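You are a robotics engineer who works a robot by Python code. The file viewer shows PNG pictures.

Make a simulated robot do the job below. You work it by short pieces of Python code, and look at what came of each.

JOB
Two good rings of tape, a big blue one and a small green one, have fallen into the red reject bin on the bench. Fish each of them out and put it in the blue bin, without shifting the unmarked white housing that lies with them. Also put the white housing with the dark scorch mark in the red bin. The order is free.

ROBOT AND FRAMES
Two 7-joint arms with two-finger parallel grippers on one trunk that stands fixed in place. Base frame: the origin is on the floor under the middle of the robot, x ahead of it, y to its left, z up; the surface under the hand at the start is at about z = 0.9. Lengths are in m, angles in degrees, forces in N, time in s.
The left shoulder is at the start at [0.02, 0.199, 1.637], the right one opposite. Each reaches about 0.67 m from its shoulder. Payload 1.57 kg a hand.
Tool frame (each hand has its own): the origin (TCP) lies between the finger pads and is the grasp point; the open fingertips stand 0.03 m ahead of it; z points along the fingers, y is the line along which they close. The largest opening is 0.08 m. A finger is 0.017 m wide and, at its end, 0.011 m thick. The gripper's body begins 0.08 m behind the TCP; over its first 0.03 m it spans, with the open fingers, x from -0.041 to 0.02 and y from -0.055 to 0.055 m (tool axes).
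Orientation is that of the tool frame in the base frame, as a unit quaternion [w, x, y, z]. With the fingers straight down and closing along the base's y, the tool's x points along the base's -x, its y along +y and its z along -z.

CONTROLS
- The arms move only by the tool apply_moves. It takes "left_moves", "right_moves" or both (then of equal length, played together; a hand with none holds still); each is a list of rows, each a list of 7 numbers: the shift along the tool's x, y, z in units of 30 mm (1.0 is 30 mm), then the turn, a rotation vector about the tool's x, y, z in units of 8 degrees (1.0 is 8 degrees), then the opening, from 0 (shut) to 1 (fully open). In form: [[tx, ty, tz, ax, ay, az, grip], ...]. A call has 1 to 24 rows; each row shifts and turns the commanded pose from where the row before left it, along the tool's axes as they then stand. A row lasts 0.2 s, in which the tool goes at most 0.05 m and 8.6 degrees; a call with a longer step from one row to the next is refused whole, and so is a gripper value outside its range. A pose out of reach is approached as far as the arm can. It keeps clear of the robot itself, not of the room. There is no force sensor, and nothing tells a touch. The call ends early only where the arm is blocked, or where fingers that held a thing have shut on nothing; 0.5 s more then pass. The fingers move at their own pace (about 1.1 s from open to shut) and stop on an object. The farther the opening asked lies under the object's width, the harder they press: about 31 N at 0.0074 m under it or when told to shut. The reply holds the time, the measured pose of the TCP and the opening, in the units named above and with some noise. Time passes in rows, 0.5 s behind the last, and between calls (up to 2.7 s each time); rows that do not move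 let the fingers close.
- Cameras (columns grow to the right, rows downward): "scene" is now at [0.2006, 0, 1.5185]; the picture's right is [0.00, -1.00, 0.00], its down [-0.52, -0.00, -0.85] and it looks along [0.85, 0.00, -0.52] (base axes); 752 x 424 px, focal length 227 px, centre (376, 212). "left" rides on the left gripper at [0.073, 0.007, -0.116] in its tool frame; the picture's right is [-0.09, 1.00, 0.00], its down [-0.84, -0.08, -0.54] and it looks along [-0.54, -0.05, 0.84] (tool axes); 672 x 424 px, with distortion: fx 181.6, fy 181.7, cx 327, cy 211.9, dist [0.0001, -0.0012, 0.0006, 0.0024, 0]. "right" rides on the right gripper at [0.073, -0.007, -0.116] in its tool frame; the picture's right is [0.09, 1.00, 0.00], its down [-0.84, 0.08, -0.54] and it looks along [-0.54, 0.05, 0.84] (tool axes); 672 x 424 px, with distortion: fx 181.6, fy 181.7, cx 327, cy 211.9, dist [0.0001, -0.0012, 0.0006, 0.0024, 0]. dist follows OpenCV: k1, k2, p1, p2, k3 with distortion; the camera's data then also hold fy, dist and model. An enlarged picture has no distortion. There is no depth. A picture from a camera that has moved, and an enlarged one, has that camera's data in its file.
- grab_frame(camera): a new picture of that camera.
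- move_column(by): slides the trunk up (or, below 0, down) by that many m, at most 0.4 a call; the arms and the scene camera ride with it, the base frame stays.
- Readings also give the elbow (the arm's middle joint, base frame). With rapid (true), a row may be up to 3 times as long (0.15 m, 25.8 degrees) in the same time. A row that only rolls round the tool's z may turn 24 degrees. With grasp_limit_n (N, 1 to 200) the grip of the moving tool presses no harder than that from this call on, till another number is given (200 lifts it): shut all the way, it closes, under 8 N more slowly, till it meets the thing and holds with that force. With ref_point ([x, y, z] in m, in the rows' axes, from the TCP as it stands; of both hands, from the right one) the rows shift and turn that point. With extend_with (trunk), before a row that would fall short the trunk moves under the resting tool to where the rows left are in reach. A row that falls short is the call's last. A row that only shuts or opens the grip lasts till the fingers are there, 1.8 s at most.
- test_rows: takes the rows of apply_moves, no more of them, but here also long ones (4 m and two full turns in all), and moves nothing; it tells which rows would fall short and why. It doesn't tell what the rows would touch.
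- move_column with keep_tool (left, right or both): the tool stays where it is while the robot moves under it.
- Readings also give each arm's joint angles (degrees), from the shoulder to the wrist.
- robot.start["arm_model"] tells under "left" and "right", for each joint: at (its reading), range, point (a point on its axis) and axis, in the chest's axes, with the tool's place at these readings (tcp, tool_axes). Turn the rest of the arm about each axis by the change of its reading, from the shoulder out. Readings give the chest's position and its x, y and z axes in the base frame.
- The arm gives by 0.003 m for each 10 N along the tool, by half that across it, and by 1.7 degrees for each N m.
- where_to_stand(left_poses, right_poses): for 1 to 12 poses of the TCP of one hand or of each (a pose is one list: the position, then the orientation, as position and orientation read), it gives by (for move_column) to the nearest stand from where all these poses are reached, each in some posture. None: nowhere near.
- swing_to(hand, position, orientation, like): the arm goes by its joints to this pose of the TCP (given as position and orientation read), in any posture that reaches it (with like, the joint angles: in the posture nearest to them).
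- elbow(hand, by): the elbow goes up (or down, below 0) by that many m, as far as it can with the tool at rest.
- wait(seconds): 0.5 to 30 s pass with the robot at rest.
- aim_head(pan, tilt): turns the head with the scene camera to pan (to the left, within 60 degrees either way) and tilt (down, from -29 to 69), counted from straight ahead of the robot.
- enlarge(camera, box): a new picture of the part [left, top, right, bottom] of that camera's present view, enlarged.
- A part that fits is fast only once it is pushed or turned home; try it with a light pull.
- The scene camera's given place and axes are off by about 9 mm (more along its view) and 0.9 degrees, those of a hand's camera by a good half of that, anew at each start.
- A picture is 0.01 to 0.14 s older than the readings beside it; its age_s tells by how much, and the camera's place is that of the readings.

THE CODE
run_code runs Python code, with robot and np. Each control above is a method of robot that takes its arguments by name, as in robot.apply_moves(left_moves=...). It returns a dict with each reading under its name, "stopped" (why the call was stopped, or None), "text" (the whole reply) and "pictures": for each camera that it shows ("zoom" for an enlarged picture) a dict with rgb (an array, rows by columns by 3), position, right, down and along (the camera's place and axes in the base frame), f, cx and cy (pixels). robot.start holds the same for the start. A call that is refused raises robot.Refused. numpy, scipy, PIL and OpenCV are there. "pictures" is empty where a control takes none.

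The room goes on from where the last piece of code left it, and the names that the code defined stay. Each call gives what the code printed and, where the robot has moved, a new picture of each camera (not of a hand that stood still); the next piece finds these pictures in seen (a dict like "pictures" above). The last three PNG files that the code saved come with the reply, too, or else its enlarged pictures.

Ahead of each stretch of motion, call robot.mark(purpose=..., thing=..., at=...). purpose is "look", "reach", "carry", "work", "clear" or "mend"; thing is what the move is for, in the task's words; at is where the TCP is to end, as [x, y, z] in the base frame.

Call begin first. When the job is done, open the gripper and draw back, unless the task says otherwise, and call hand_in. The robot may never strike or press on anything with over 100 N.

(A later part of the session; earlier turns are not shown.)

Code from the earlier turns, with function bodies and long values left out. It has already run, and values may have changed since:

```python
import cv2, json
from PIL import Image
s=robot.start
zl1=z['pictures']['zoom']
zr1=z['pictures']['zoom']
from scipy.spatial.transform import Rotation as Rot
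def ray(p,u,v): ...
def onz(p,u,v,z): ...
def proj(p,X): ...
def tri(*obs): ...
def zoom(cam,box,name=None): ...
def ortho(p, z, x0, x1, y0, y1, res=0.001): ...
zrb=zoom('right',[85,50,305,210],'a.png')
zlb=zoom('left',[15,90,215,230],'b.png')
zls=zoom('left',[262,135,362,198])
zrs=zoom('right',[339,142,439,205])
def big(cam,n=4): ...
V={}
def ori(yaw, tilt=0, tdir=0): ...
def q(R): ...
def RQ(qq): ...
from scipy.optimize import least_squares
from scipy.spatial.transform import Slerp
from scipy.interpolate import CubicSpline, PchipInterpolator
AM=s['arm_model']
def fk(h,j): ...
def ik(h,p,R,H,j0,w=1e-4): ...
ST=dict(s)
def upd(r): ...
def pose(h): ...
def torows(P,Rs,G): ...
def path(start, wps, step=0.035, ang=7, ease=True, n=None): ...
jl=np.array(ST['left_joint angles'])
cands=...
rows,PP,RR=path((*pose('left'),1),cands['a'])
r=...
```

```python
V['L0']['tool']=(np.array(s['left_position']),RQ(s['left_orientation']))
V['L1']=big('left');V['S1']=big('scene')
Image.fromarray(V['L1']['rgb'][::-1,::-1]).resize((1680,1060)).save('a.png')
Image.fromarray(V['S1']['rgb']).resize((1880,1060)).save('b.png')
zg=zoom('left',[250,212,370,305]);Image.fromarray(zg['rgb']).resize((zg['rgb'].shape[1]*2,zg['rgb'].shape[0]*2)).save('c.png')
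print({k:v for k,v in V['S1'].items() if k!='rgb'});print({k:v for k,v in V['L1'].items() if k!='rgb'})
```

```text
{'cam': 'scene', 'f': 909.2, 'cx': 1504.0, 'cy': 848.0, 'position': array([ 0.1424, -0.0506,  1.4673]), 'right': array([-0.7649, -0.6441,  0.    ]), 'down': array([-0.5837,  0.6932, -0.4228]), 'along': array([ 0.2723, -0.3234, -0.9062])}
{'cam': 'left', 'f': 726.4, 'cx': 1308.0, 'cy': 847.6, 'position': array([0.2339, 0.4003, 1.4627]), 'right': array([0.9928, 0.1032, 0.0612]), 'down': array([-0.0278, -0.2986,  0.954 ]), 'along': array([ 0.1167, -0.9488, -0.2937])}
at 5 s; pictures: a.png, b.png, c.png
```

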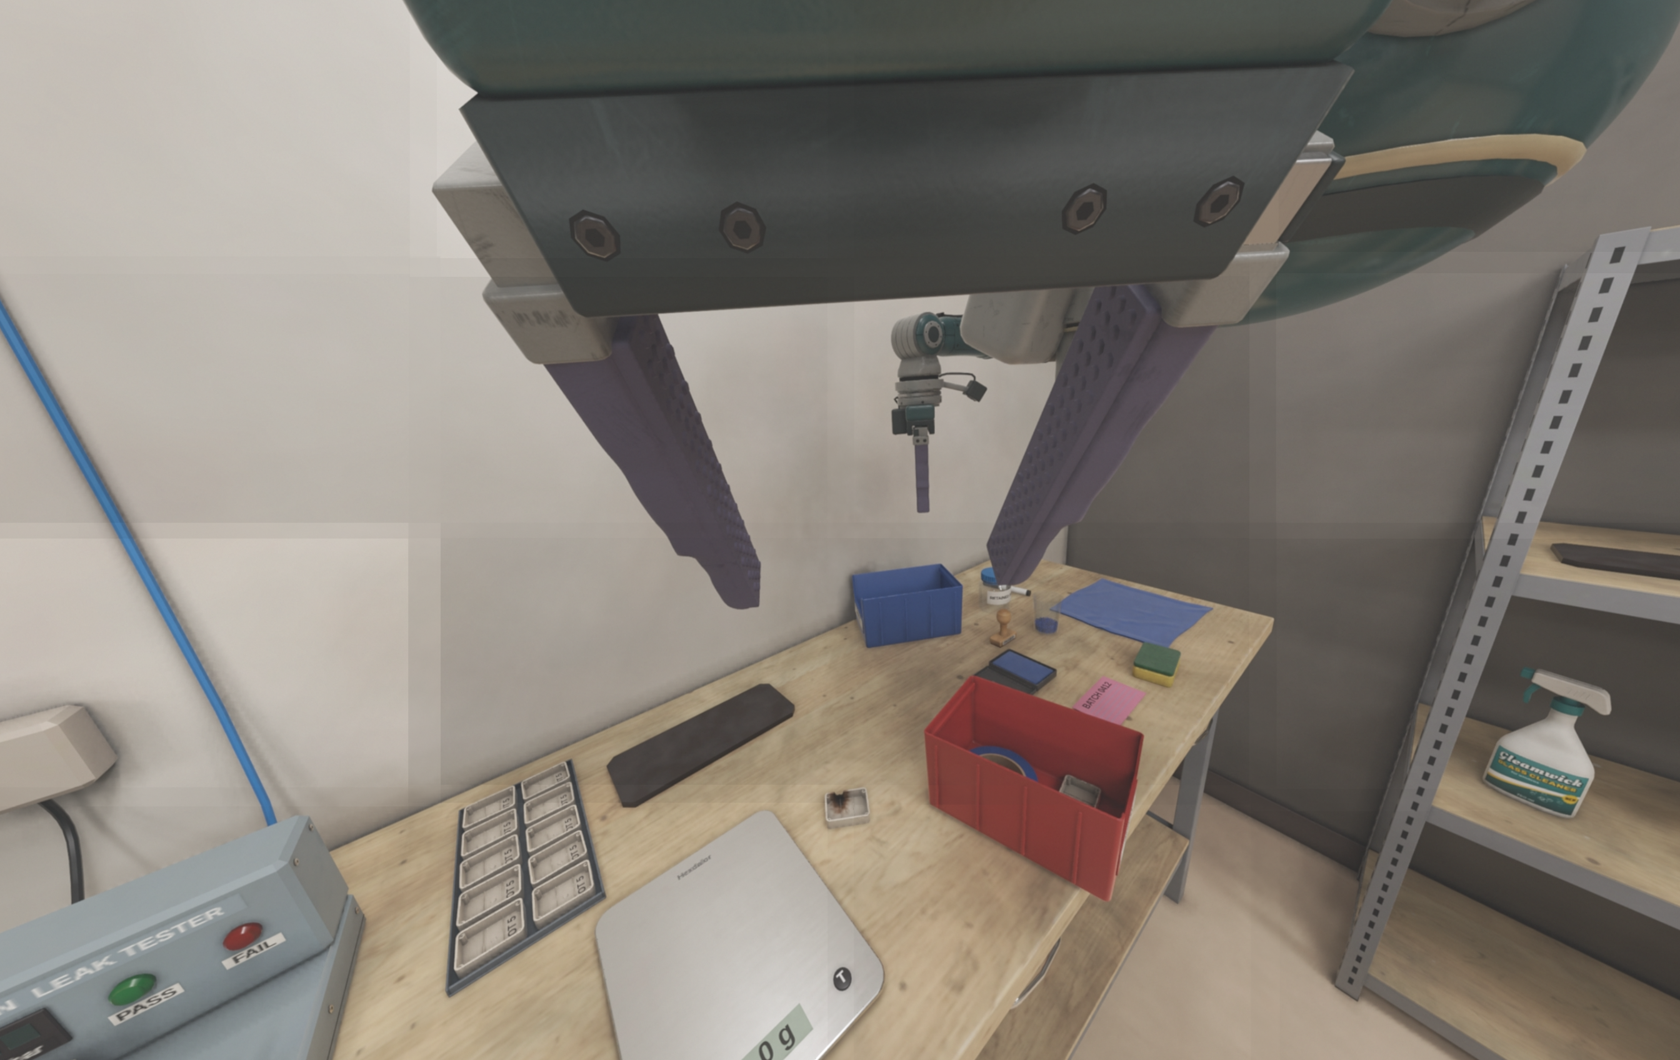

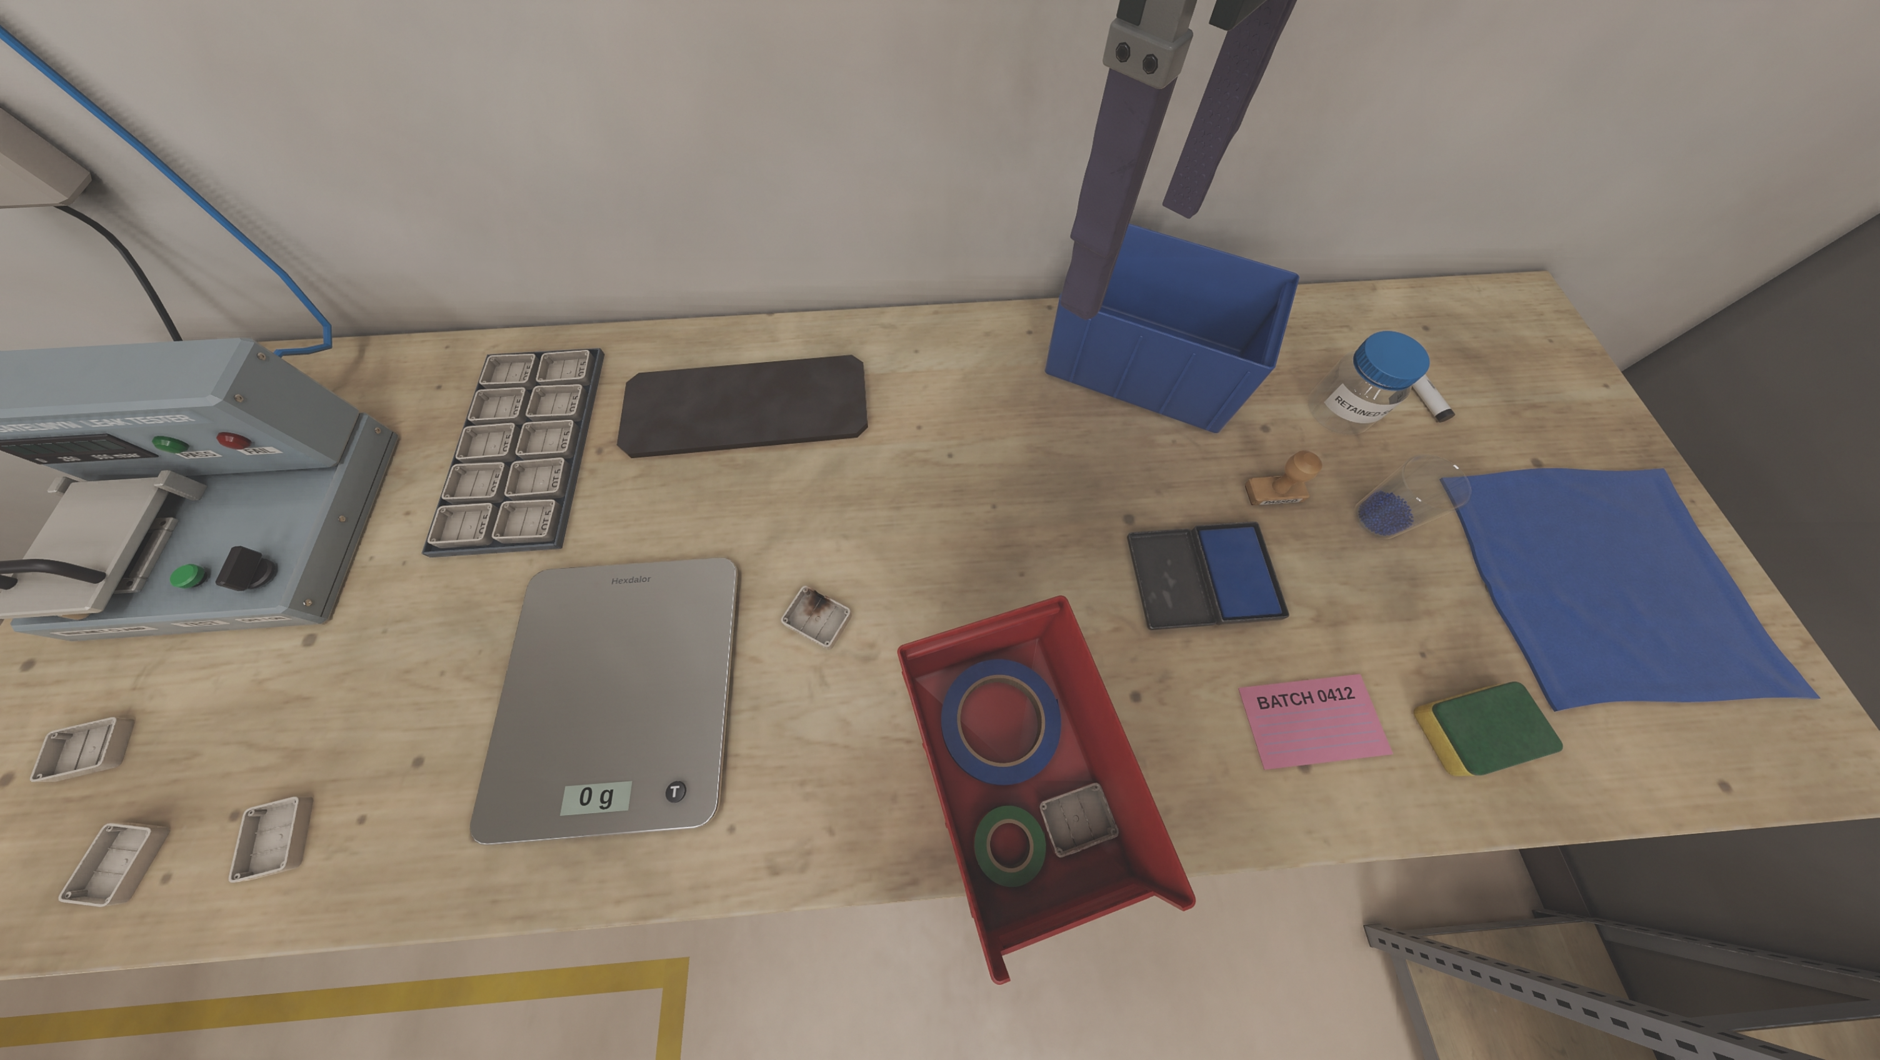

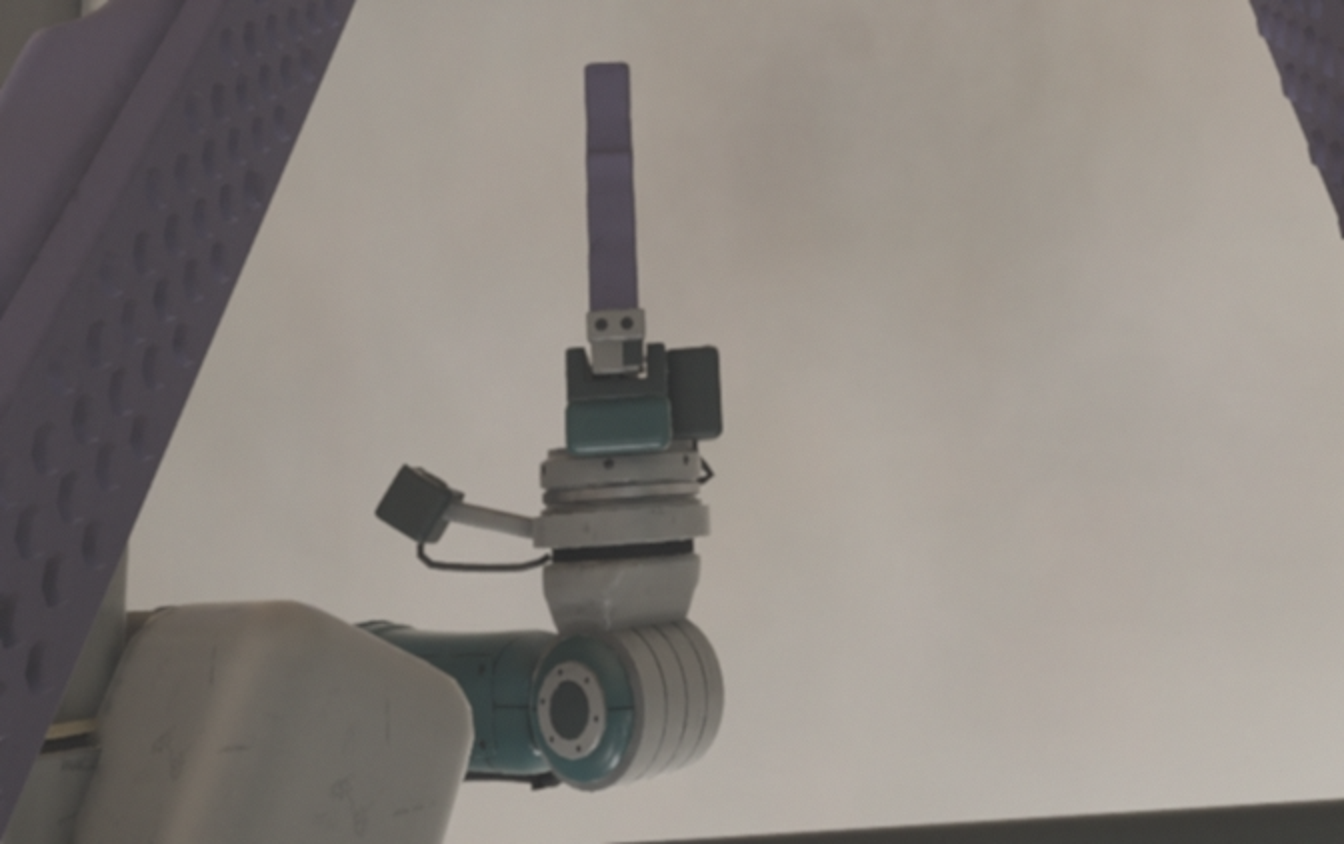

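```python
CAL={c:np.zeros(6) for c in('left','right','scene')};VC={}
def cor(p,d=None,dv=None):
    d=CAL[p['cam']] if d is None else d
    if dv is not None: d=d+dv
    A=np.stack([p['right'],p['down'],p['along']],1);B=A@Rot.from_rotvec(d[3:]).as_matrix()
    o=dict(p);o.update(position=np.array(p['position'])+A@d[:3],right=B[:,0],down=B[:,1],along=B[:,2]);return o
def C(k): return cor(V[k],dv=VC.get(k))
ZB=0.905
X0,X1,Y0,Y1=-0.3,0.9,-0.9,0.55
def prep(k,res=0.001):
    p=C(k);im=ortho(p,ZB,X0,X1,Y0,Y1,res)
    xs=np.arange(X1,X0,-res);ys=np.arange(Y1,Y0,-res);X,Y=np.meshgrid(xs,ys,indexing='ij')
    front=((np.stack([X,Y,X*0+ZB],-1)-p['position'])@p['along'])>0.03
    hsv=cv2.cvtColor(cv2.GaussianBlur(im,(0,0),1),cv2.COLOR_RGB2HSV)
    m=((hsv[...,0]>=11)&(hsv[...,0]<=24)&(hsv[...,1]>42)&(hsv[...,1]<110)&(hsv[...,2]>75)&front)
    g=np.log(cv2.cvtColor(im,cv2.COLOR_RGB2GRAY).astype(np.float32)+5)
    return cv2.GaussianBlur(g,(0,0),1.2)-cv2.GaussianBlur(g,(0,0),5),m,p
def sub(r):
    _,mx,_,(x,y)=cv2.minMaxLoc(r)
    if not(0<x<r.shape[1]-1 and 0<y<r.shape[0]-1): return 0,0,0
    return mx,x+0.5*(r[y,x-1]-r[y,x+1])/(r[y,x-1]-2*mx+r[y,x+1]),y+0.5*(r[y-1,x]-r[y+1,x])/(r[y-1,x]-2*mx+r[y+1,x])
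def match(pairs,S=30,h=20,thr=0.7):
    P={k:prep(k) for k in set(sum(map(list,pairs),[]))};out=[]
    for a,b in pairs:
        ga,ma,pa=P[a];gb,mb,pb=P[b];n=0
        for i in range(h+S,ga.shape[0]-h-S,25):
            for j in range(h+S,ga.shape[1]-h-S,25):
                if ma[i-h-4:i+h+5,j-h-4:j+h+5].mean()<0.99 or mb[i-h:i+h+1,j-h:j+h+1].mean()<0.9: continue
                mx,x,y=sub(cv2.matchTemplate(gb[i-h-S:i+h+S+1,j-h-S:j+h+S+1],ga[i-h:i+h+1,j-h:j+h+1],cv2.TM_CCOEFF_NORMED))
                if mx<thr: continue
                ua=proj(pa,[X1-i*.001,Y1-j*.001,ZB])[0];ub=proj(pb,[X1-(i+y-S)*.001,Y1-(j+x-S)*.001,ZB])[0]
                out.append((a,b,ua,ub));n+=1
        print(a,b,n)
    return out
def rays(p,uv):
    d=np.outer((uv[:,0]-p['cx'])/p['f'],p['right'])+np.outer((uv[:,1]-p['cy'])/p['f'],p['down'])+p['along'];return d
def onzv(p,uv,z):
    d=rays(p,uv);return p['position']+d*((z-p['position'][2])/d[:,2])[:,None]
KNOWN=[];TIES=[]
def adjust(M):
    global ZB
    cams=list(CAL);ks=list(V);G={}
    for a,b,ua,ub in M: G.setdefault((a,b),[]).append(np.r_[ua,ub])
    G={k:np.array(v) for k,v in G.items()}
    def views(x): return {k:cor(V[k],x[6*cams.index(V[k]['cam']):][:6],x[19+6*i:][:6]) for i,k in enumerate(ks)}
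    def f(x,raw=False):
        W=views(x);r=[]
        for (a,b),u in G.items(): r.append((onzv(W[a],u[:,:2],x[18])-onzv(W[b],u[:,2:],x[18]))[:,:2].ravel()/0.0007)
        r=np.concatenate(r)
        if raw: return r
        r=[np.sign(r)*np.sqrt(np.log1p(r**2))]
        for k,uv,X in KNOWN:
            o,d=ray(W[k],*uv);r.append(np.cross(d,X-o)/0.001)
        for t in TIES:
            A=np.zeros((3,3));bb=np.zeros(3);L=[]
            for k,u,v in t:
                o,d=ray(W[k],u,v);Mx=np.eye(3)-np.outer(d,d);A+=Mx;bb+=Mx@o;L.append((o,Mx))
            X=np.linalg.solve(A,bb)
            for o,Mx in L: r.append(Mx@(X-o)/0.001)
        for i,c in enumerate(cams):
            k=1.7 if c=='scene' else 1
            r.append(x[6*i:6*i+6]/(k*np.r_[[0.003]*3,[0.006]*3]))
        r.append((x[19:].reshape(-1,6)/np.r_[[0.0005]*3,[0.0012]*3]).ravel())
        return np.concatenate(r)
    x0=np.r_[np.concatenate([CAL[c] for c in cams]),ZB,np.concatenate([VC.get(k,np.zeros(6)) for k in ks])]
    r=least_squares(f,x0,x_scale=0.003);x=r.x;sd=np.sqrt(np.diag(np.linalg.inv(r.jac.T@r.jac)))
    for i,c in enumerate(cams): CAL[c]=x[6*i:6*i+6];print(c,(CAL[c][:3]*1000).round(1),np.degrees(CAL[c][3:]).round(2),'sd',(sd[6*i:6*i+3]*1000).round(1),np.degrees(sd[6*i+3:6*i+6]).round(2))
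    for i,k in enumerate(ks): VC[k]=x[19+6*i:][:6]
    ZB=x[18];print('ZB',ZB,sd[18],'median res mm',np.median(abs(f(x,True)))*0.7)
prs=[('L0','R0'),('L0','S1'),('R0','S1'),('L0','L1'),('S1','L1')]
M=match(prs);adjust(M)
M=match(prs,S=6);adjust(M)
# check: right fingertip (left finger) as seen by left cam
zg['cam']='left';p=cor(zg,dv=VC['L1']);P,R=pose('right')
print(proj(p,P+R.apply([0,0.04,0.03]))*2)
print(proj(C('S1'),[P+R.apply([x,y,0.03]) for x in(-.0085,.0085) for y in (0.04,-0.04)])/1.6)
print(proj(C('R0'),[P+R.apply([x,y,0.03]) for x in(-.0085,.0085) for y in (0.04,-0.04)])/1.6)
```

```text
L0 R0 277
L0 S1 347
R0 S1 330
L0 L1 245
S1 L1 316
left [ 2.9 -3.3  6.6] [-0.21  0.48  0.28] sd [1.1 1.5 1.5] [0.05 0.1  0.08]
right [ 0.8 -0.1  2. ] [-0.65  0.27  0.23] sd [1.7 1.7 1.4] [0.07 0.09 0.11]
scene [ -5.4  -5.8 -15.3] [-0.48 -0.35 -0.66] sd [1.4 1.1 1.8] [0.07 0.09 0.12]
ZB 0.9024019033404101 0.002197969666658354 median res mm 0.22873067419268422
L0 R0 288
L0 S1 371
R0 S1 375
L0 L1 262
S1 L1 353
left [ 2.8 -3.4  6. ] [-0.21  0.47  0.27] sd [1.1 1.5 1.5] [0.05 0.1  0.08]
right [-0.3 -0.2  1.5] [-0.62  0.26  0.23] sd [1.7 1.7 1.4] [0.07 0.09 0.11]
scene [ -4.9  -6.  -15.6] [-0.48 -0.33 -0.68] sd [1.4 1.1 1.8] [0.07 0.08 0.12]
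ZB 0.9013886739172604 0.002193363532388612 median res mm 0.10760088916797474
[[605.2018948   68.19796278]]
[[1072.33963807  289.94136611]
 [1162.29678865  203.76015294]
 [1102.29477149  307.49585237]
 [1191.10368714  218.42343518]]
[[918.49668484 505.8380071 ]
 [700.23663797 488.97977507]
 [928.93975786 464.06800952]
 [697.79293934 444.92279007]]
at 5 s; pictures: none, as the robot has not moved
```

```python
def cz(p,k): p=dict(p);p['cam']=V[k]['cam'];return cor(p,dv=VC[k])
def S_(u,v): return (C('S1'),u*1.6,v*1.6)
def L1_(u,v): return (C('L1'),2688-u*1.6,1696-v*1.6)
def R0_(u,v): return (C('R0'),u*1.6,v*1.6)
a,b=cz(zrb,'R0'),cz(zlb,'L0')
print('BB top near-left',tri((a,284,49),(b,207,71),S_(1273,368)))
print('BB top near-right',tri((a,103,97),(b,82,150),S_(1297,274)))
print('BB top far-right',tri((a,307,382),(b,371,384)))
print('BB top far-left',tri((a,443,357),(b,480,339)))
print('BB bottom near-left',tri((a,384,72),(b,374,66),S_(1216,432)))
print('BB bottom far-left',tri((a,486,307),(b,560,282),S_(1046,373)))
print('wall',onz(*S_(400,332),ZB),onz(*S_(1040,299),ZB),onz(*S_(1540,270),ZB))
a,b=cz(zl1,'L0'),cz(zr1,'R0')
print('blue ctr',tri((a,293,242),(b,223,254),S_(1001,721)))
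print('green ctr',tri((a,370,126),(b,343,160),S_(1010,845)))
print('RB far left top',tri((a,331,384),(b,256,411),S_(899,649),L1_(926,729)))
print('RB far right top',tri((a,144,290),(b,121,281),S_(1064,597),L1_(976,679)))
print('RB near left top',tri((a,465,3),(b,569,71),S_(997,982)))
print('RB near right top',tri(S_(1193,906),L1_(1142,736)))
print('hous corner',tri((a,316,132),(b,287,151)),tri((a,335,66),(b,333,92)))
a,b=cz(zls,'L0'),cz(zrs,'R0')
for u,w in [((289,175),(302,596)),((364,151),(386,587)),((401,254),(377,692)),((329,277),(297,702)),((347,208),(334,637))]:
    print(tri((a,*u),(b,w[0],w[1]-422)))
print('jar top',tri(S_(1394,354),L1_(995,573)),'stamp',tri(S_(1304,464),L1_(1004,615)))
def grid(im,x1,y1,res,st=0.02):
    im=im.copy()
    for x in np.arange(np.floor(x1/st)*st,x1-im.shape[0]*res,-st):
        i=int(round((x1-x)/res));cv2.line(im,(0,i),(12,i),(255,255,0),1);cv2.putText(im,'%.2f'%x,(14,i+4),0,0.4,(255,255,0))
    for y in np.arange(np.floor(y1/st)*st,y1-im.shape[1]*res,-st):
        j=int(round((y1-y)/res));cv2.line(im,(j,0),(j,12),(255,255,0),1);cv2.putText(im,'%.2f'%y,(j-18,24),0,0.35,(255,255,0))
    return im
ims=[grid(ortho(C(k),0.925,-0.03,0.27,-0.26,0.04,0.0005),0.27,0.04,0.0005) for k in('L0','R0','S1')]
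Image.fromarray(np.hstack(ims)).save('a.png')
# head underside
p=cz(zg,'L1')
for uv in [(290,600),(160,605),(470,710)]:
    o,d=ray(p,uv[0]/2,uv[1]/2);print('head',[(o+d*(y-o[1])/d[1]).round(3) for y in(0.02,-0.05,-0.1)])
for nm,uv,y in [('tip',(607,63),-0.25),('step',(608,152),-0.24),('block',(615,310),-0.235),('body',(575,347),-0.25),('box',(718,347),-0.26),('camlow',(408,464),-0.29),('camout',(375,512),-0.29),('flange',(542,465),-0.29),('wrist',(724,690),-0.29)]:
    o,d=ray(p,uv[0]/2,uv[1]/2);print(nm,R.inv().apply(o+d*(y-o[1])/d[1]-P).round(4))
```

```text
BB top near-left (array([ 0.1447, -0.5674,  1.0226]), [0.0001, 0.0004, 0.0004])
BB top near-right (array([ 0.1849, -0.6999,  1.0268]), [0.001, 0.0008, 0.0016])
BB top far-right (array([ 0.4058, -0.6389,  1.0235]), [0.0001, 0.0001])
BB top far-left (array([ 0.3665, -0.5019,  1.0258]), [0.0007, 0.0007])
BB bottom near-left (array([ 0.1498, -0.5621,  0.9068]), [0.0004, 0.0008, 0.001])
BB bottom far-left (array([ 0.3607, -0.502 ,  0.9067]), [0.0016, 0.0025, 0.001])
wall [1.0579803  0.00536402 0.90138867] [ 0.44466041 -0.60384276  0.90138867] [-0.06060881 -1.11437907  0.90138867]
blue ctr (array([ 0.139 , -0.1277,  0.9294]), [0.0004, 0.0012, 0.0015])
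green ctr (array([ 0.0707, -0.0526,  0.9239]), [0.0003, 0.0002, 0.0004])
RB far left top (array([ 0.2376, -0.1025,  1.0281]), [0.0022, 0.0015, 0.0001, 0.0012])
RB far right top (array([ 0.1614, -0.2253,  1.0225]), [0.0008, 0.0019, 0.0024, 0.0039])
RB near left top (array([0.039 , 0.0153, 1.0195]), [0.0009, 0.0026, 0.0026])
RB near right top (array([-0.0313, -0.1049,  1.0245]), [0.0013, 0.0013])
hous corner (array([ 0.069 , -0.0958,  0.9192]), [0.0003, 0.0003]) (array([ 0.0335, -0.0742,  0.9183]), [0.0001, 0.0001])
(array([ 0.3284, -0.1085,  0.9133]), [0.0, 0.0])
(array([ 0.3205, -0.0733,  0.9147]), [0.0, 0.0])
(array([ 0.3698, -0.0621,  0.9142]), [0.0001, 0.0001])
(array([ 0.3783, -0.0973,  0.9133]), [0.0, 0.0])
(array([ 0.3491, -0.0854,  0.904 ]), [0.0, 0.0])
jar top (array([ 0.0528, -0.6959,  1.0005]), [0.0009, 0.0009]) stamp (array([ 0.0591, -0.5329,  0.9684]), [0.0004, 0.0004])
head [array([0.165, 0.02 , 1.47 ]), array([ 0.151, -0.05 ,  1.473]), array([ 0.142, -0.1  ,  1.474])]
head [array([0.139, 0.02 , 1.469]), array([ 0.12 , -0.05 ,  1.471]), array([ 0.107, -0.1  ,  1.473])]
head [array([0.202, 0.02 , 1.494]), array([ 0.195, -0.05 ,  1.501]), array([ 0.19 , -0.1  ,  1.506])]
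tip [-0.0008  0.0401  0.0322]
step [-0.0002  0.05   -0.0063]
block [-0.0011  0.0549 -0.0679]
body [ 0.0145  0.0398 -0.0792]
box [-0.0403  0.0298 -0.0815]
camlow [ 0.0817 -0.0002 -0.1167]
camout [ 0.0941 -0.0003 -0.1339]
flange [ 0.0298 -0.0002 -0.1205]
wrist [-0.0378 -0.0004 -0.2085]
at 5 s; pictures: a.png
```

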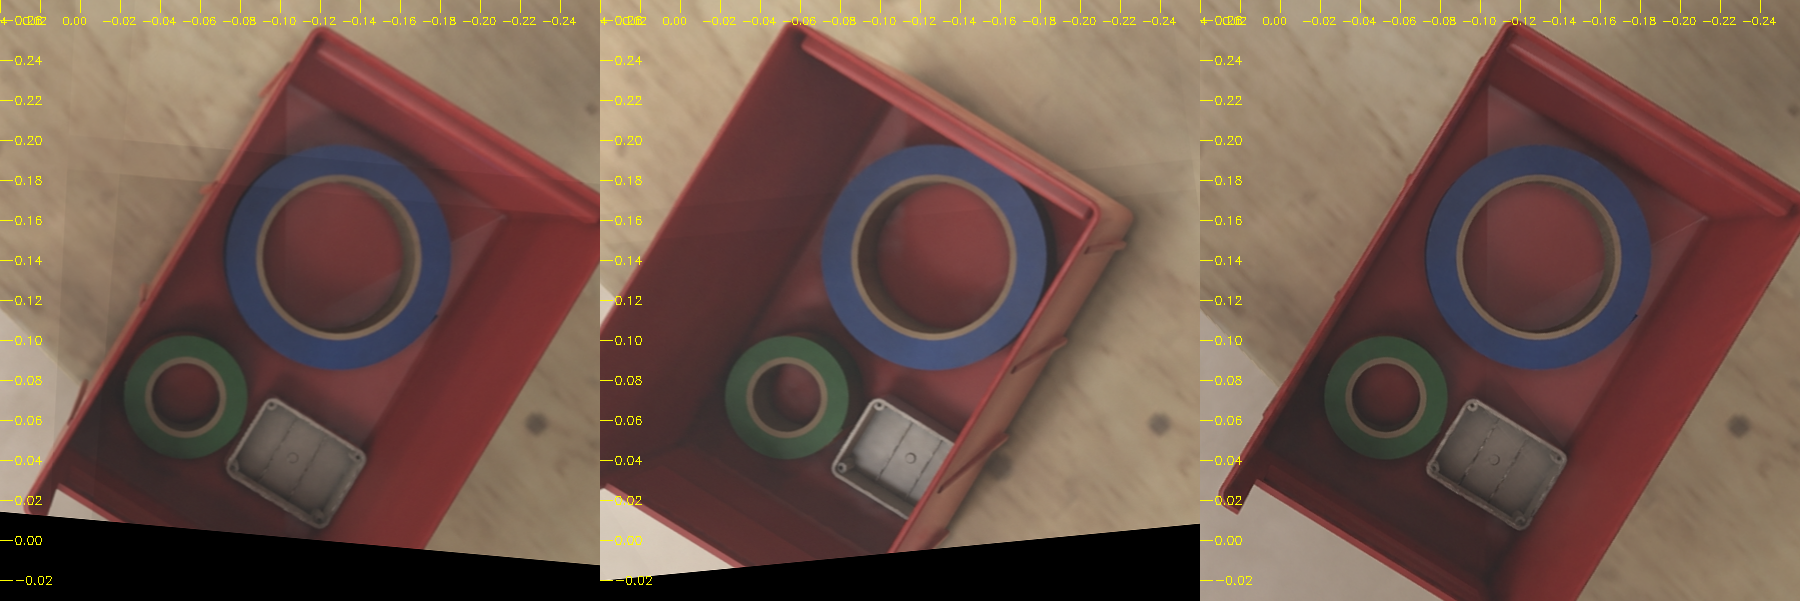

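```python
from scipy.ndimage import map_coordinates
def edge_pts(p,c,r,z,chan,span=0.005):
    im=p['rgb'].astype(float);g=chan(im);out=[]
    for t in np.radians(np.arange(0,360,5)):
        rr=np.linspace(r-span,r+span,81);X=np.stack([c[0]+rr*np.cos(t),c[1]+rr*np.sin(t),rr*0+z],1);uv=proj(p,X)
        if uv.min()<2 or uv[:,0].max()>g.shape[1]-2 or uv[:,1].max()>g.shape[0]-2: continue
        v=map_coordinates(g,[uv[:,1],uv[:,0]],order=1);d=np.convolve(np.gradient(v),np.hanning(11),'same');i=d[5:-5].argmax()+5
        if d[i]>0.03: out.append(uv[i])
    return np.array(out)
def fitcirc(ps,c,r,z,chan,fixz=False):
    E=[edge_pts(p,c,r,z,chan) for p in ps]
    f=lambda x:np.concatenate([np.linalg.norm(onzv(p,e,z if fixz else x[2])[:,:2]-x[:2],axis=1)-x[3] for p,e in zip(ps,E)])
    o=least_squares(f,[*c,z,r],loss='cauchy',f_scale=0.0005);return o.x.round(4),np.median(abs(o.fun)).round(5),[len(e) for e in E]
chB=lambda im:(im[...,2]-im[...,0])/(im.sum(2)+10)*3
chG=lambda im:(im[...,1]-im[...,0])/(im.sum(2)+10)*3
ps=[C(k) for k in('L0','R0','S1')]
print('blue core outer',fitcirc(ps,(0.141,-0.129),0.041,0.928,chB))
print('green core outer',fitcirc(ps,(0.071,-0.053),0.020,0.924,chG))
def orthoF(p,z,c,ang,A=0.14,B=0.1,res=0.0005):
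    e=np.array([np.cos(np.radians(ang)),np.sin(np.radians(ang))]);n=np.array([-e[1],e[0]])
    a,b=np.meshgrid(np.arange(A,-A,-res),np.arange(B,-B,-res),indexing='ij')
    X=np.stack([c[0]+a*e[0]+b*n[0],c[1]+a*e[1]+b*n[1],a*0+z],-1)
    uv=proj(p,X.reshape(-1,3)).astype(np.float32)
    return grid(cv2.remap(p['rgb'],uv[:,0].reshape(a.shape),uv[:,1].reshape(a.shape),cv2.INTER_CUBIC),A,B,res)
RBc=np.array([0.1017,-0.1043]);RBa=-31
BBc=np.array([0.2755,-0.602]);BBa=16
Image.fromarray(np.vstack([np.hstack([orthoF(C(k),z,RBc,RBa) for k in('L0','R0','S1','L1')]) for z in(1.024,0.92)])).save('a.png')
Image.fromarray(np.hstack([orthoF(C(k),1.024,BBc,BBa) for k in('L0','R0','S1','L1')])).save('b.png')
```

```text
blue core outer (array([ 0.1417, -0.1283,  0.9302,  0.0411]), np.float64(8e-05), [72, 72, 72])
green core outer (array([ 0.0713, -0.0527,  0.9241,  0.0205]), np.float64(9e-05), [72, 72, 72])
at 5 s; pictures: a.png, b.png
```

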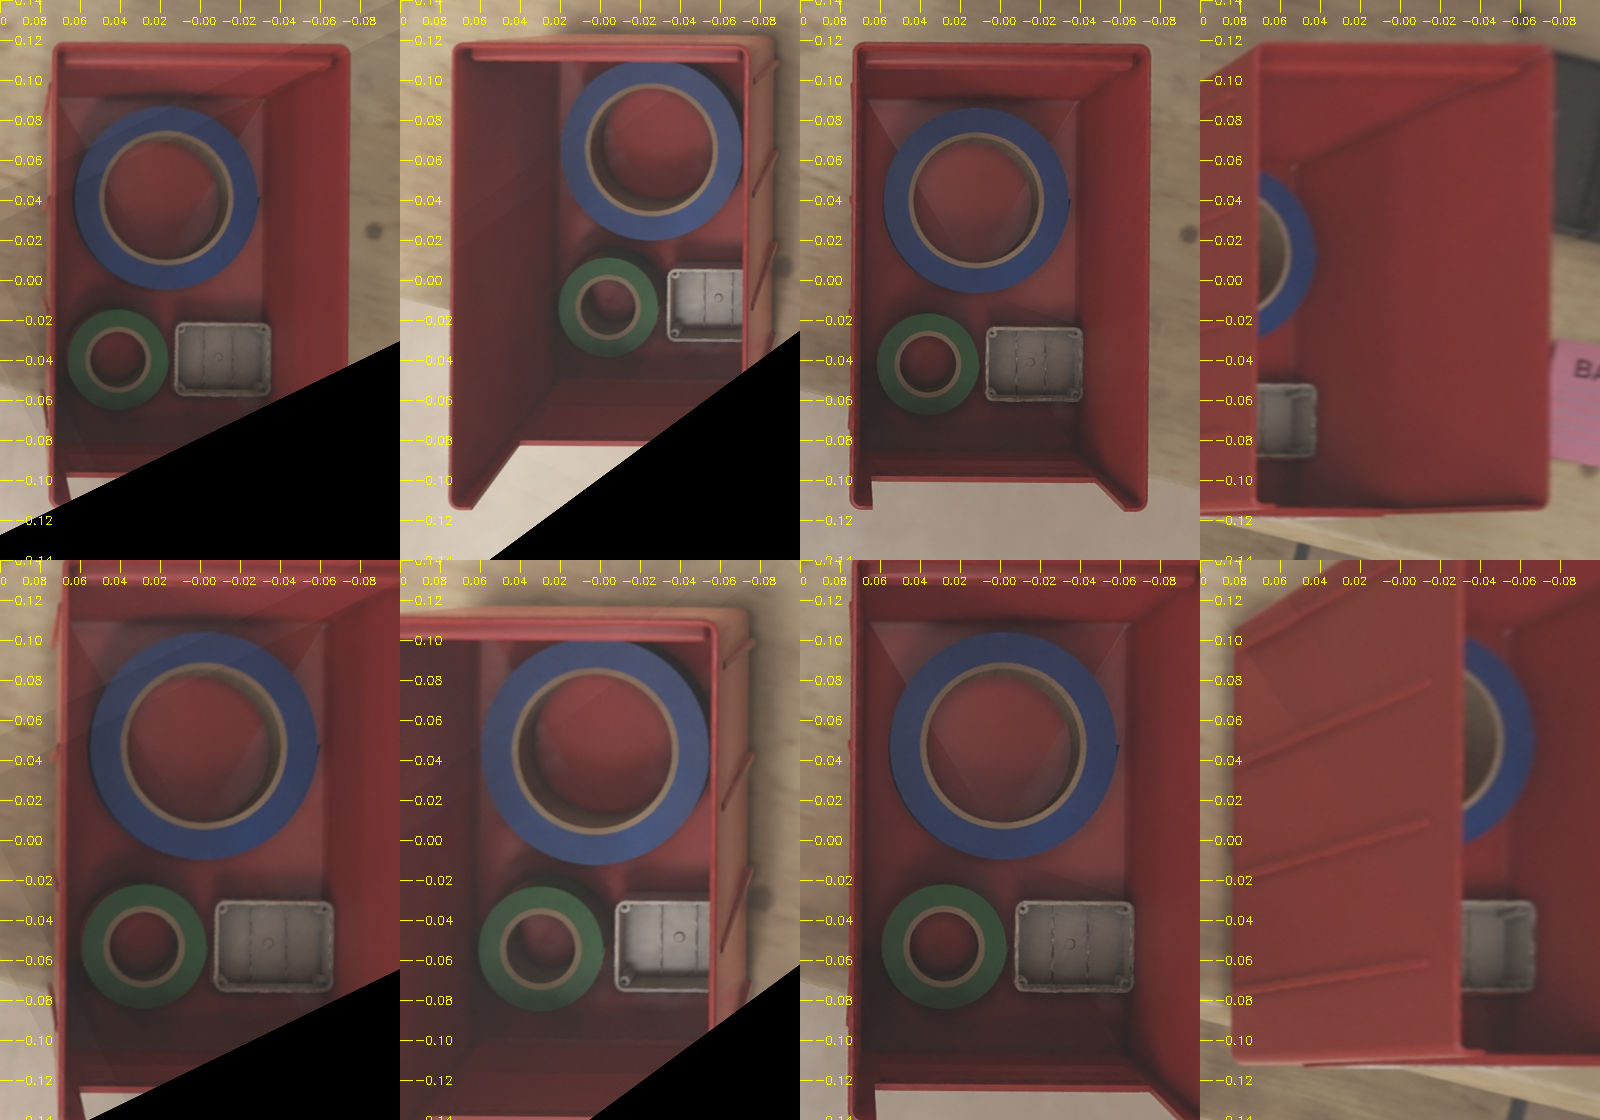

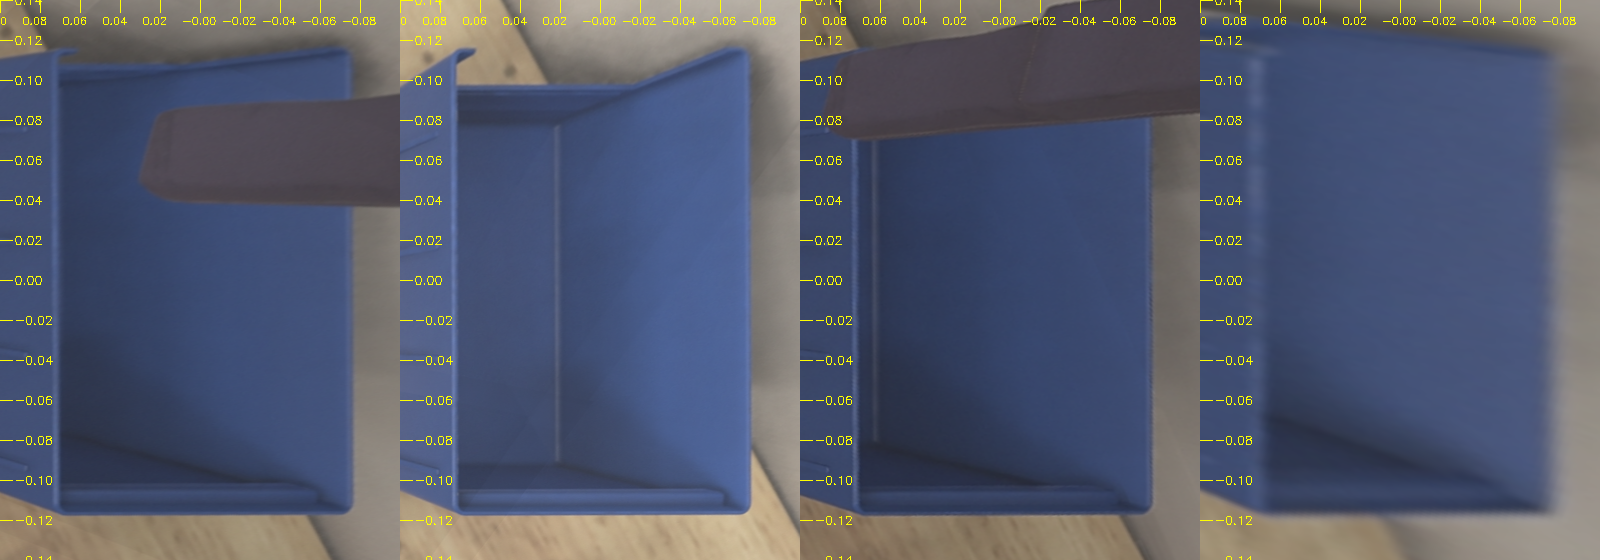

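```python
def F(c,ang,a,b,z):
    e=np.array([np.cos(np.radians(ang)),np.sin(np.radians(ang))]);return np.array([c[0]+a*e[0]-b*e[1],c[1]+a*e[1]+b*e[0],z])
RB=lambda a,b,z:F(RBc,RBa,a,b,z); BB=lambda a,b,z:F(BBc,BBa,a,b,z)
TL=12
def oy(yaw,t=None): return ori(yaw,TL if t is None else t,yaw)
def tcp(T,R): return np.array(T)-R.apply([0,0,0.03])
Z=lambda z:np.array([0,0,z])
Rp=oy(59);Pp=tcp(RB(0.0,0.002,0.910),Rp)
Rd=oy(-74);Pd=tcp(BB(0.008,-0.003,0.910),Rd)
Pg=tcp(RB(-0.030,0.030,0.909),Rp);Pgd=tcp(BB(0.046,0.012,0.909),Rd)
jr=np.array(ST['right_joint angles']);H0=ST['chest position'][2]
for H1 in(1.56,1.52,1.48):
    print(H1,ik('right',Pp,Rp,H1,jr),ik('right',Pg,Rp,H1,jr),ik('right',Pp+Z(.14),Rp,H1,jr))
    d=Z(H0-H1)
    W=[pose('right'),(Pp+Z(.14)+d,Rp),(Pp+d,Rp),(Pp+Z(.14)+d,Rp),(Pg+Z(.14)+d,Rp),(Pg+d,Rp),(Pg+Z(.14)+d,Rp)]
    print(robot.test_rows(right_moves=torows([w[0] for w in W],[w[1] for w in W],[.4]*len(W)))['text'])
for H2 in(1.34,1.31,1.28,1.25):
    print(H2,ik('right',Pd,Rd,H2,jr),ik('right',Pgd,Rd,H2,jr),[np.linalg.norm(x-Rd.apply([0,0,.21])-[0.02,-0.199,H2]).round(3) for x in(Pd,Pgd)])
    d=Z(H0-1.53);d2=Z(H0-H2)
    W=[pose('right'),(Pp+Z(.14)+d,Rp),(np.array([0.22,-0.36,1.12])+d,oy(-10)),(Pd+d2,Rd),(Pgd+d2,Rd)]
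    print(robot.test_rows(right_moves=torows([w[0] for w in W],[w[1] for w in W],[.4]*len(W)))['text'])
```

```text
1.56 (array([ -3.9,  19.7, -65.7,  61.3,   5.2, -29.9,   4.3]), 0.0, array([ 0.015, -0.257,  1.327])) (array([ -3.8,  13. , -68.2,  57.3,  -1.5, -31.9,  11.1]), 0.0, array([ 0.014, -0.229,  1.321])) (array([ -9.3,  40.9, -64.6, 116.8,   5.5, -63.9,  10.8]), 0.0, array([-1.000e-03, -3.380e-01,  1.365e+00]))
every row is in reach
1.52 (array([ -6.6,  27.9, -65.6,  81.3,   4.6, -41.3,   6.9]), 0.0, array([ 0.005, -0.29 ,  1.298])) (array([ -5.9,  21.4, -69.2,  78.2,  -0.8, -44.3,  12.4]), 0.0, array([ 0.006, -0.263,  1.289])) (array([ -9.2,  44.2, -64.2, 128.4,   6.5, -72.5,  12.2]), 0.0, array([ 1.000e-03, -3.490e-01,  1.333e+00]))
every row is in reach
1.48 (array([ -8.2,  34.1, -65.2,  97. ,   4.7, -50.8,   8.6]), 0.0, array([ 1.000e-03, -3.130e-01,  1.269e+00])) (array([ -6.9,  27.3, -69.8,  94.2,  -0.3, -54.6,  13.5]), 0.0, array([ 0.002, -0.287,  1.257])) (array([ -7.9,  46.4, -64. , 139.2,   8.1, -81.6,  13.8]), 0.0, array([ 0.006, -0.356,  1.298]))
every row is in reach
1.34 (array([ 42.9,  50.8, -21.7,  13.1,  50.3, -57.3,  28. ]), 0.0121, array([ 0.146, -0.378,  1.24 ])) (array([ 46.9,  46.6, -24.3,  13.1,  46.4, -58. ,  33.6]), 0.0125, array([ 0.162, -0.365,  1.24 ])) [np.float64(0.477), np.float64(0.477)]
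right hand would fall short: row 3, 4 (row 3: the arm is stretched; short by 0.015 m and 4.0 degrees; the last pose is in reach with the trunk moved by -0.05 m; with extend_with the robot looks for a place from which the rows are in reach)
1.31 (array([ 47.6,  53. , -26.2,  13.3,  52.1, -61.8,  27.6]), 0.002, array([ 0.149, -0.383,  1.224])) (array([ 51.5,  48.5, -27.6,  13.2,  47.4, -62.5,  33.1]), 0.0025, array([ 0.166, -0.37 ,  1.224])) [np.float64(0.465), np.float64(0.466)]
right hand would fall short: row 4 (row 4: the arm is stretched; short by 0.02 m and 0.0 degrees; the last pose is in reach with the trunk moved by -0.05 m; with extend_with the robot looks for a place from which the rows are in reach)
1.28 (array([ 37.1,  59.9, -21.2,  33.6,  53.5, -71.1,  36.8]), 0.0, array([ 0.117, -0.401,  1.193])) (array([ 43.2,  55.2, -24.6,  32.9,  49. , -72.4,  41.3]), 0.0, array([ 0.137, -0.389,  1.19 ])) [np.float64(0.455), np.float64(0.456)]
every row is in reach
1.25 (array([ 34. ,  64.2, -18.5,  42.7,  54.8, -77. ,  40.5]), 0.0, array([ 0.103, -0.411,  1.171])) (array([ 40.9,  59.2, -22.1,  42.3,  49.7, -78.9,  44.6]), 0.0, array([ 0.124, -0.399,  1.167])) [np.float64(0.447), np.float64(0.448)]
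every row is in reach
at 5 s; pictures: scene
```

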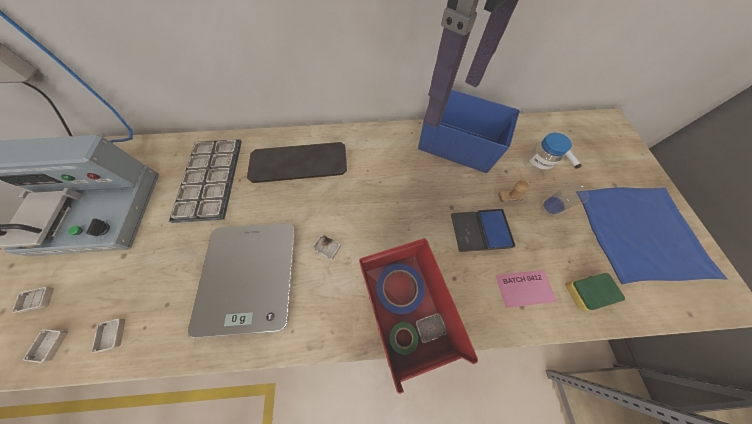

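```python
GR={'right':1.0}
def go(wps,test=False,step=0.035,ang=7,n=None,**kw):
    rows,PP,RR=path((*pose('right'),GR['right']),wps,step=step,ang=ang,n=n)
    assert len(rows)<=24,len(rows)
    t=robot.test_rows(right_moves=rows)['text']
    if test or 'every row is in reach' not in t:
        print(len(rows),t);print(PP.round(3));return None
    r=robot.apply_moves(right_moves=rows,**kw);GR['right']=wps[-1][2];show(r)
    P,R=pose('right');print('err mm',((P-wps[-1][0])*1000).round(1),'deg',np.degrees((R*wps[-1][1].inv()).as_rotvec()).round(2))
    return r
def show(r):
    ST.update({k:v for k,v in r.items() if k!='pictures'})
    print('stopped',r['stopped'],{k:r.get(k) for k in('time_s','right_position','right_width','right_joint angles','right_elbow','chest position')})
    if r['stopped']: print(r['text'])
    return r
def mark(p,t,at): robot.mark(purpose=p,thing=t,at=[round(float(x),4) for x in at])
mark('reach','big blue ring of tape',Pp)
show(robot.move_column(by=-0.135))
r=go([(Pp+Z(0.14),Rp,0.37),(Pp+Z(0.045),Rp,0.37)])
```

```text
stopped None {'time_s': 7.5, 'right_position': [0.2308, -0.2901, 1.1824], 'right_width': 0.08, 'right_joint angles': [3.4, 68.8, -21.5, 126.6, 62.5, -89.1, 41.3], 'right_elbow': [0.0505, -0.417, 1.4082], 'chest position': [-0.0, 0.0006, 1.5019]}
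13 right hand would fall short: row 3, 4, 5 (row 3: joint 4 at its end (1 is at the shoulder); short by 0.01 m and 2.0 degrees; another posture of the arm reaches the last pose; with extend_with the robot looks for a place from which the rows are in reach)
[[ 0.231 -0.29   1.182]
 [ 0.218 -0.273  1.182]
 [ 0.195 -0.24   1.179]
 [ 0.173 -0.21   1.173]
 [ 0.154 -0.183  1.164]
 [ 0.137 -0.16   1.153]
 [ 0.123 -0.141  1.139]
 [ 0.112 -0.126  1.124]
 [ 0.104 -0.115  1.108]
 [ 0.1   -0.109  1.091]
 [ 0.1   -0.108  1.071]
 [ 0.1   -0.108  1.041]
 [ 0.1   -0.108  1.004]
 [ 0.1   -0.108  0.984]]
at 8 s; pictures: scene, right, left
```

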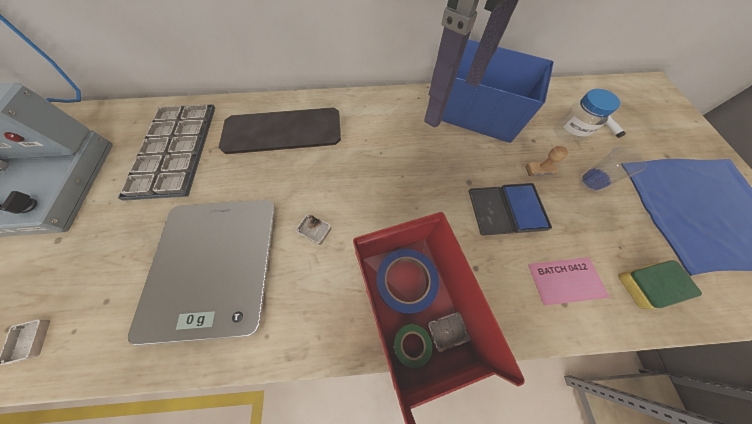

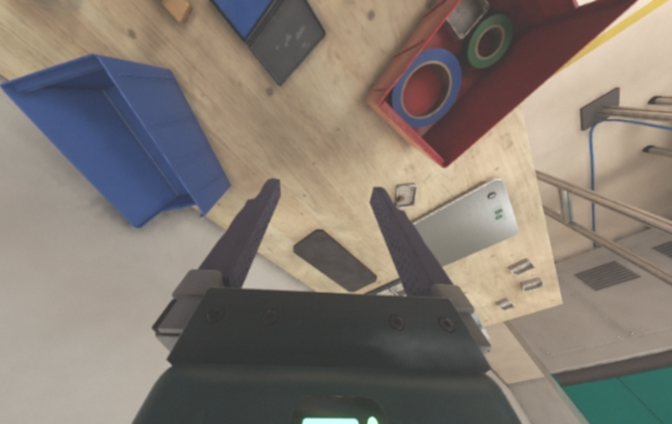

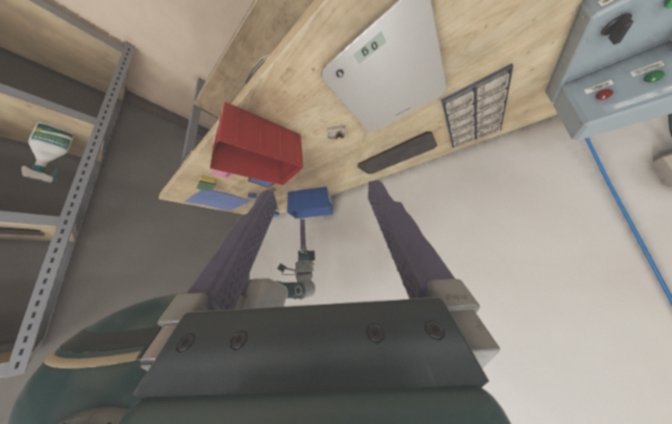

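```python
V['R2']=big('right',3);V['S2']=big('scene',3)
M2=match([('R0','R2'),('S2','R2'),('S1','S2')],S=10);M=M[::2]+M2[::2];adjust(M)
ps=[C(k) for k in('L0','R0','S1','R2','S2')]
print('blue core outer',fitcirc(ps,(0.141,-0.129),0.041,0.93,chB))
print('green core outer',fitcirc(ps,(0.071,-0.053),0.020,0.924,chG))
r=go([(np.array([0.185,-0.2,1.105]),oy(28,5),0.65),(Pp+Z(0.135),Rp,0.37),(Pp+Z(0.045),Rp,0.37)],test=True)
```

```text
R0 R2 282
S2 R2 237
S1 S2 507
left [ 1.9 -3.7  4.8] [-0.22  0.49  0.24] sd [1.1 1.5 1.4] [0.05 0.1  0.08]
right [-2.3 -1.  -0.7] [-0.72  0.28  0.32] sd [1.4 1.7 1.3] [0.05 0.08 0.1 ]
scene [ -3.2  -6.4 -16.2] [-0.47 -0.35 -0.72] sd [1.3 1.  1.7] [0.06 0.07 0.11]
ZB 0.8988824767675965 0.001976642115455777 median res mm 0.13654060871808732
blue core outer (array([ 0.1406, -0.13  ,  0.9279,  0.0413]), np.float64(7e-05), [72, 72, 72, 72, 72])
green core outer (array([ 0.0699, -0.0541,  0.9218,  0.0206]), np.float64(9e-05), [72, 72, 72, 72, 72])
13 every row is in reach
[[ 0.231 -0.29   1.182]
 [ 0.227 -0.279  1.171]
 [ 0.218 -0.258  1.149]
 [ 0.208 -0.238  1.13 ]
 [ 0.196 -0.217  1.115]
 [ 0.183 -0.197  1.104]
 [ 0.164 -0.174  1.097]
 [ 0.141 -0.149  1.092]
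 [ 0.119 -0.127  1.088]
 [ 0.104 -0.112  1.081]
 [ 0.1   -0.108  1.071]
 [ 0.1   -0.108  1.044]
 [ 0.1   -0.108  1.005]
 [ 0.1   -0.108  0.984]]
at 8 s; pictures: scene, 134_zoom.png, 135_zoom.png, 136_zoom.png
```

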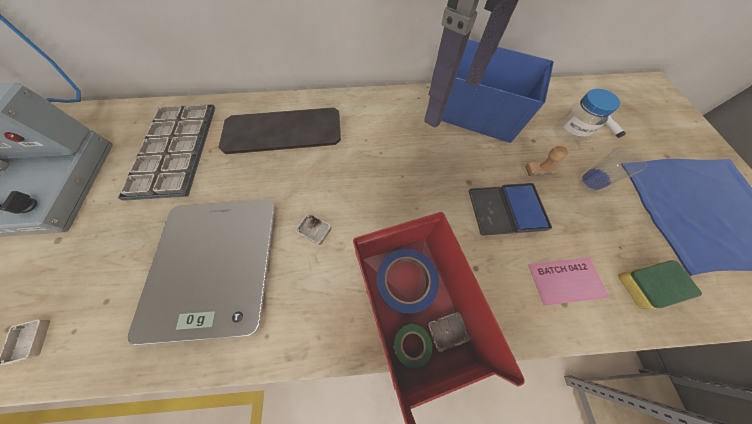

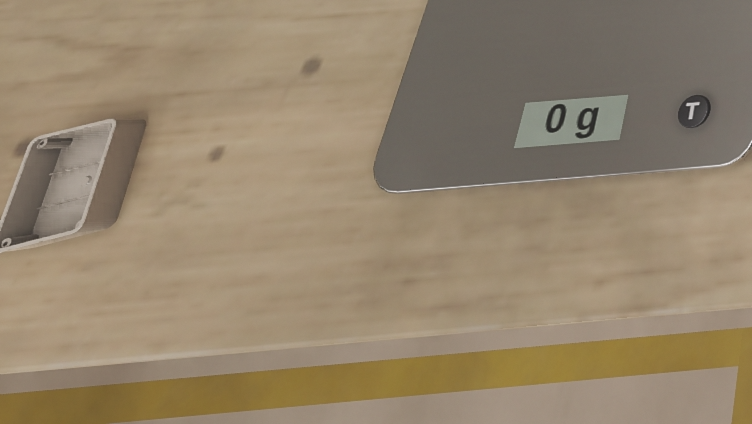

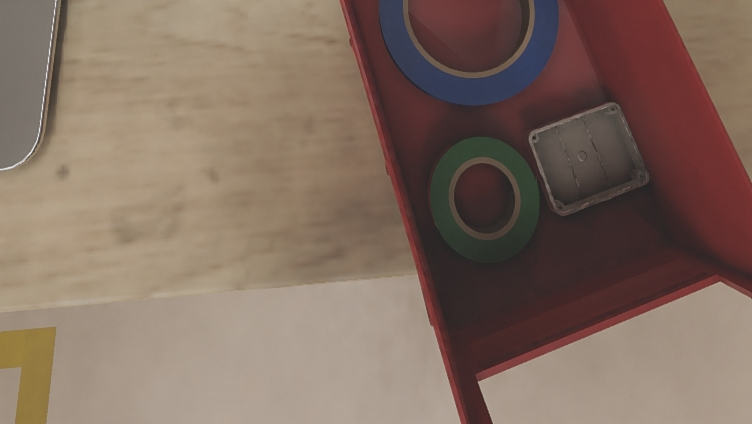

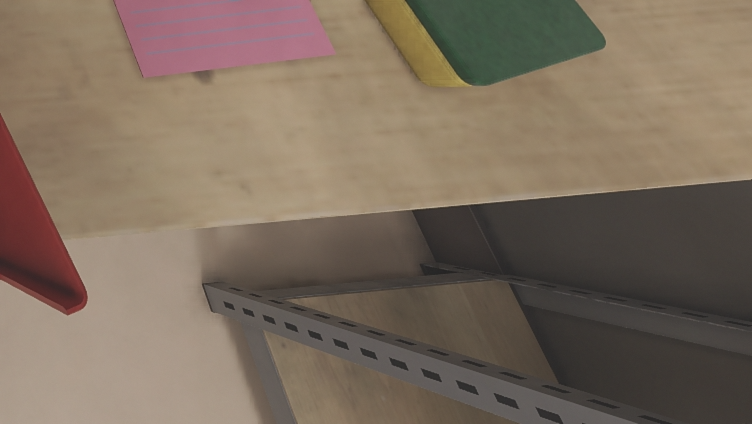

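```python
RBc=RBc+[-0.001,-0.0015]
Pp=tcp(RB(0.0,0.002,0.909),Rp)
r=go([(np.array([0.185,-0.2,1.105]),oy(28,5),0.65),(Pp+Z(0.135),Rp,0.37),(Pp+Z(0.045),Rp,0.37)])
V['R3']=big('right',3);V['S3']=big('scene',3)
Image.fromarray(V['R3']['rgb']).resize((1344,848)).save('a.png')
zs=zoom('scene',[330,260,510,380],'b.png')
```

```text
stopped None {'time_s': 10.6, 'right_position': [0.0951, -0.1082, 0.9815], 'right_width': 0.0288, 'right_joint angles': [-8.3, 37.6, -66.6, 104.6, 4.3, -54.8, 11.1], 'right_elbow': [0.0019, -0.3249, 1.2946], 'chest position': [-0.0, 0.0006, 1.5019]}
err mm [-3.4  1.2 -1.8] deg [ 0.11 -0.08  0.06]
at 11 s; pictures: scene, right, a.png, b.png
```

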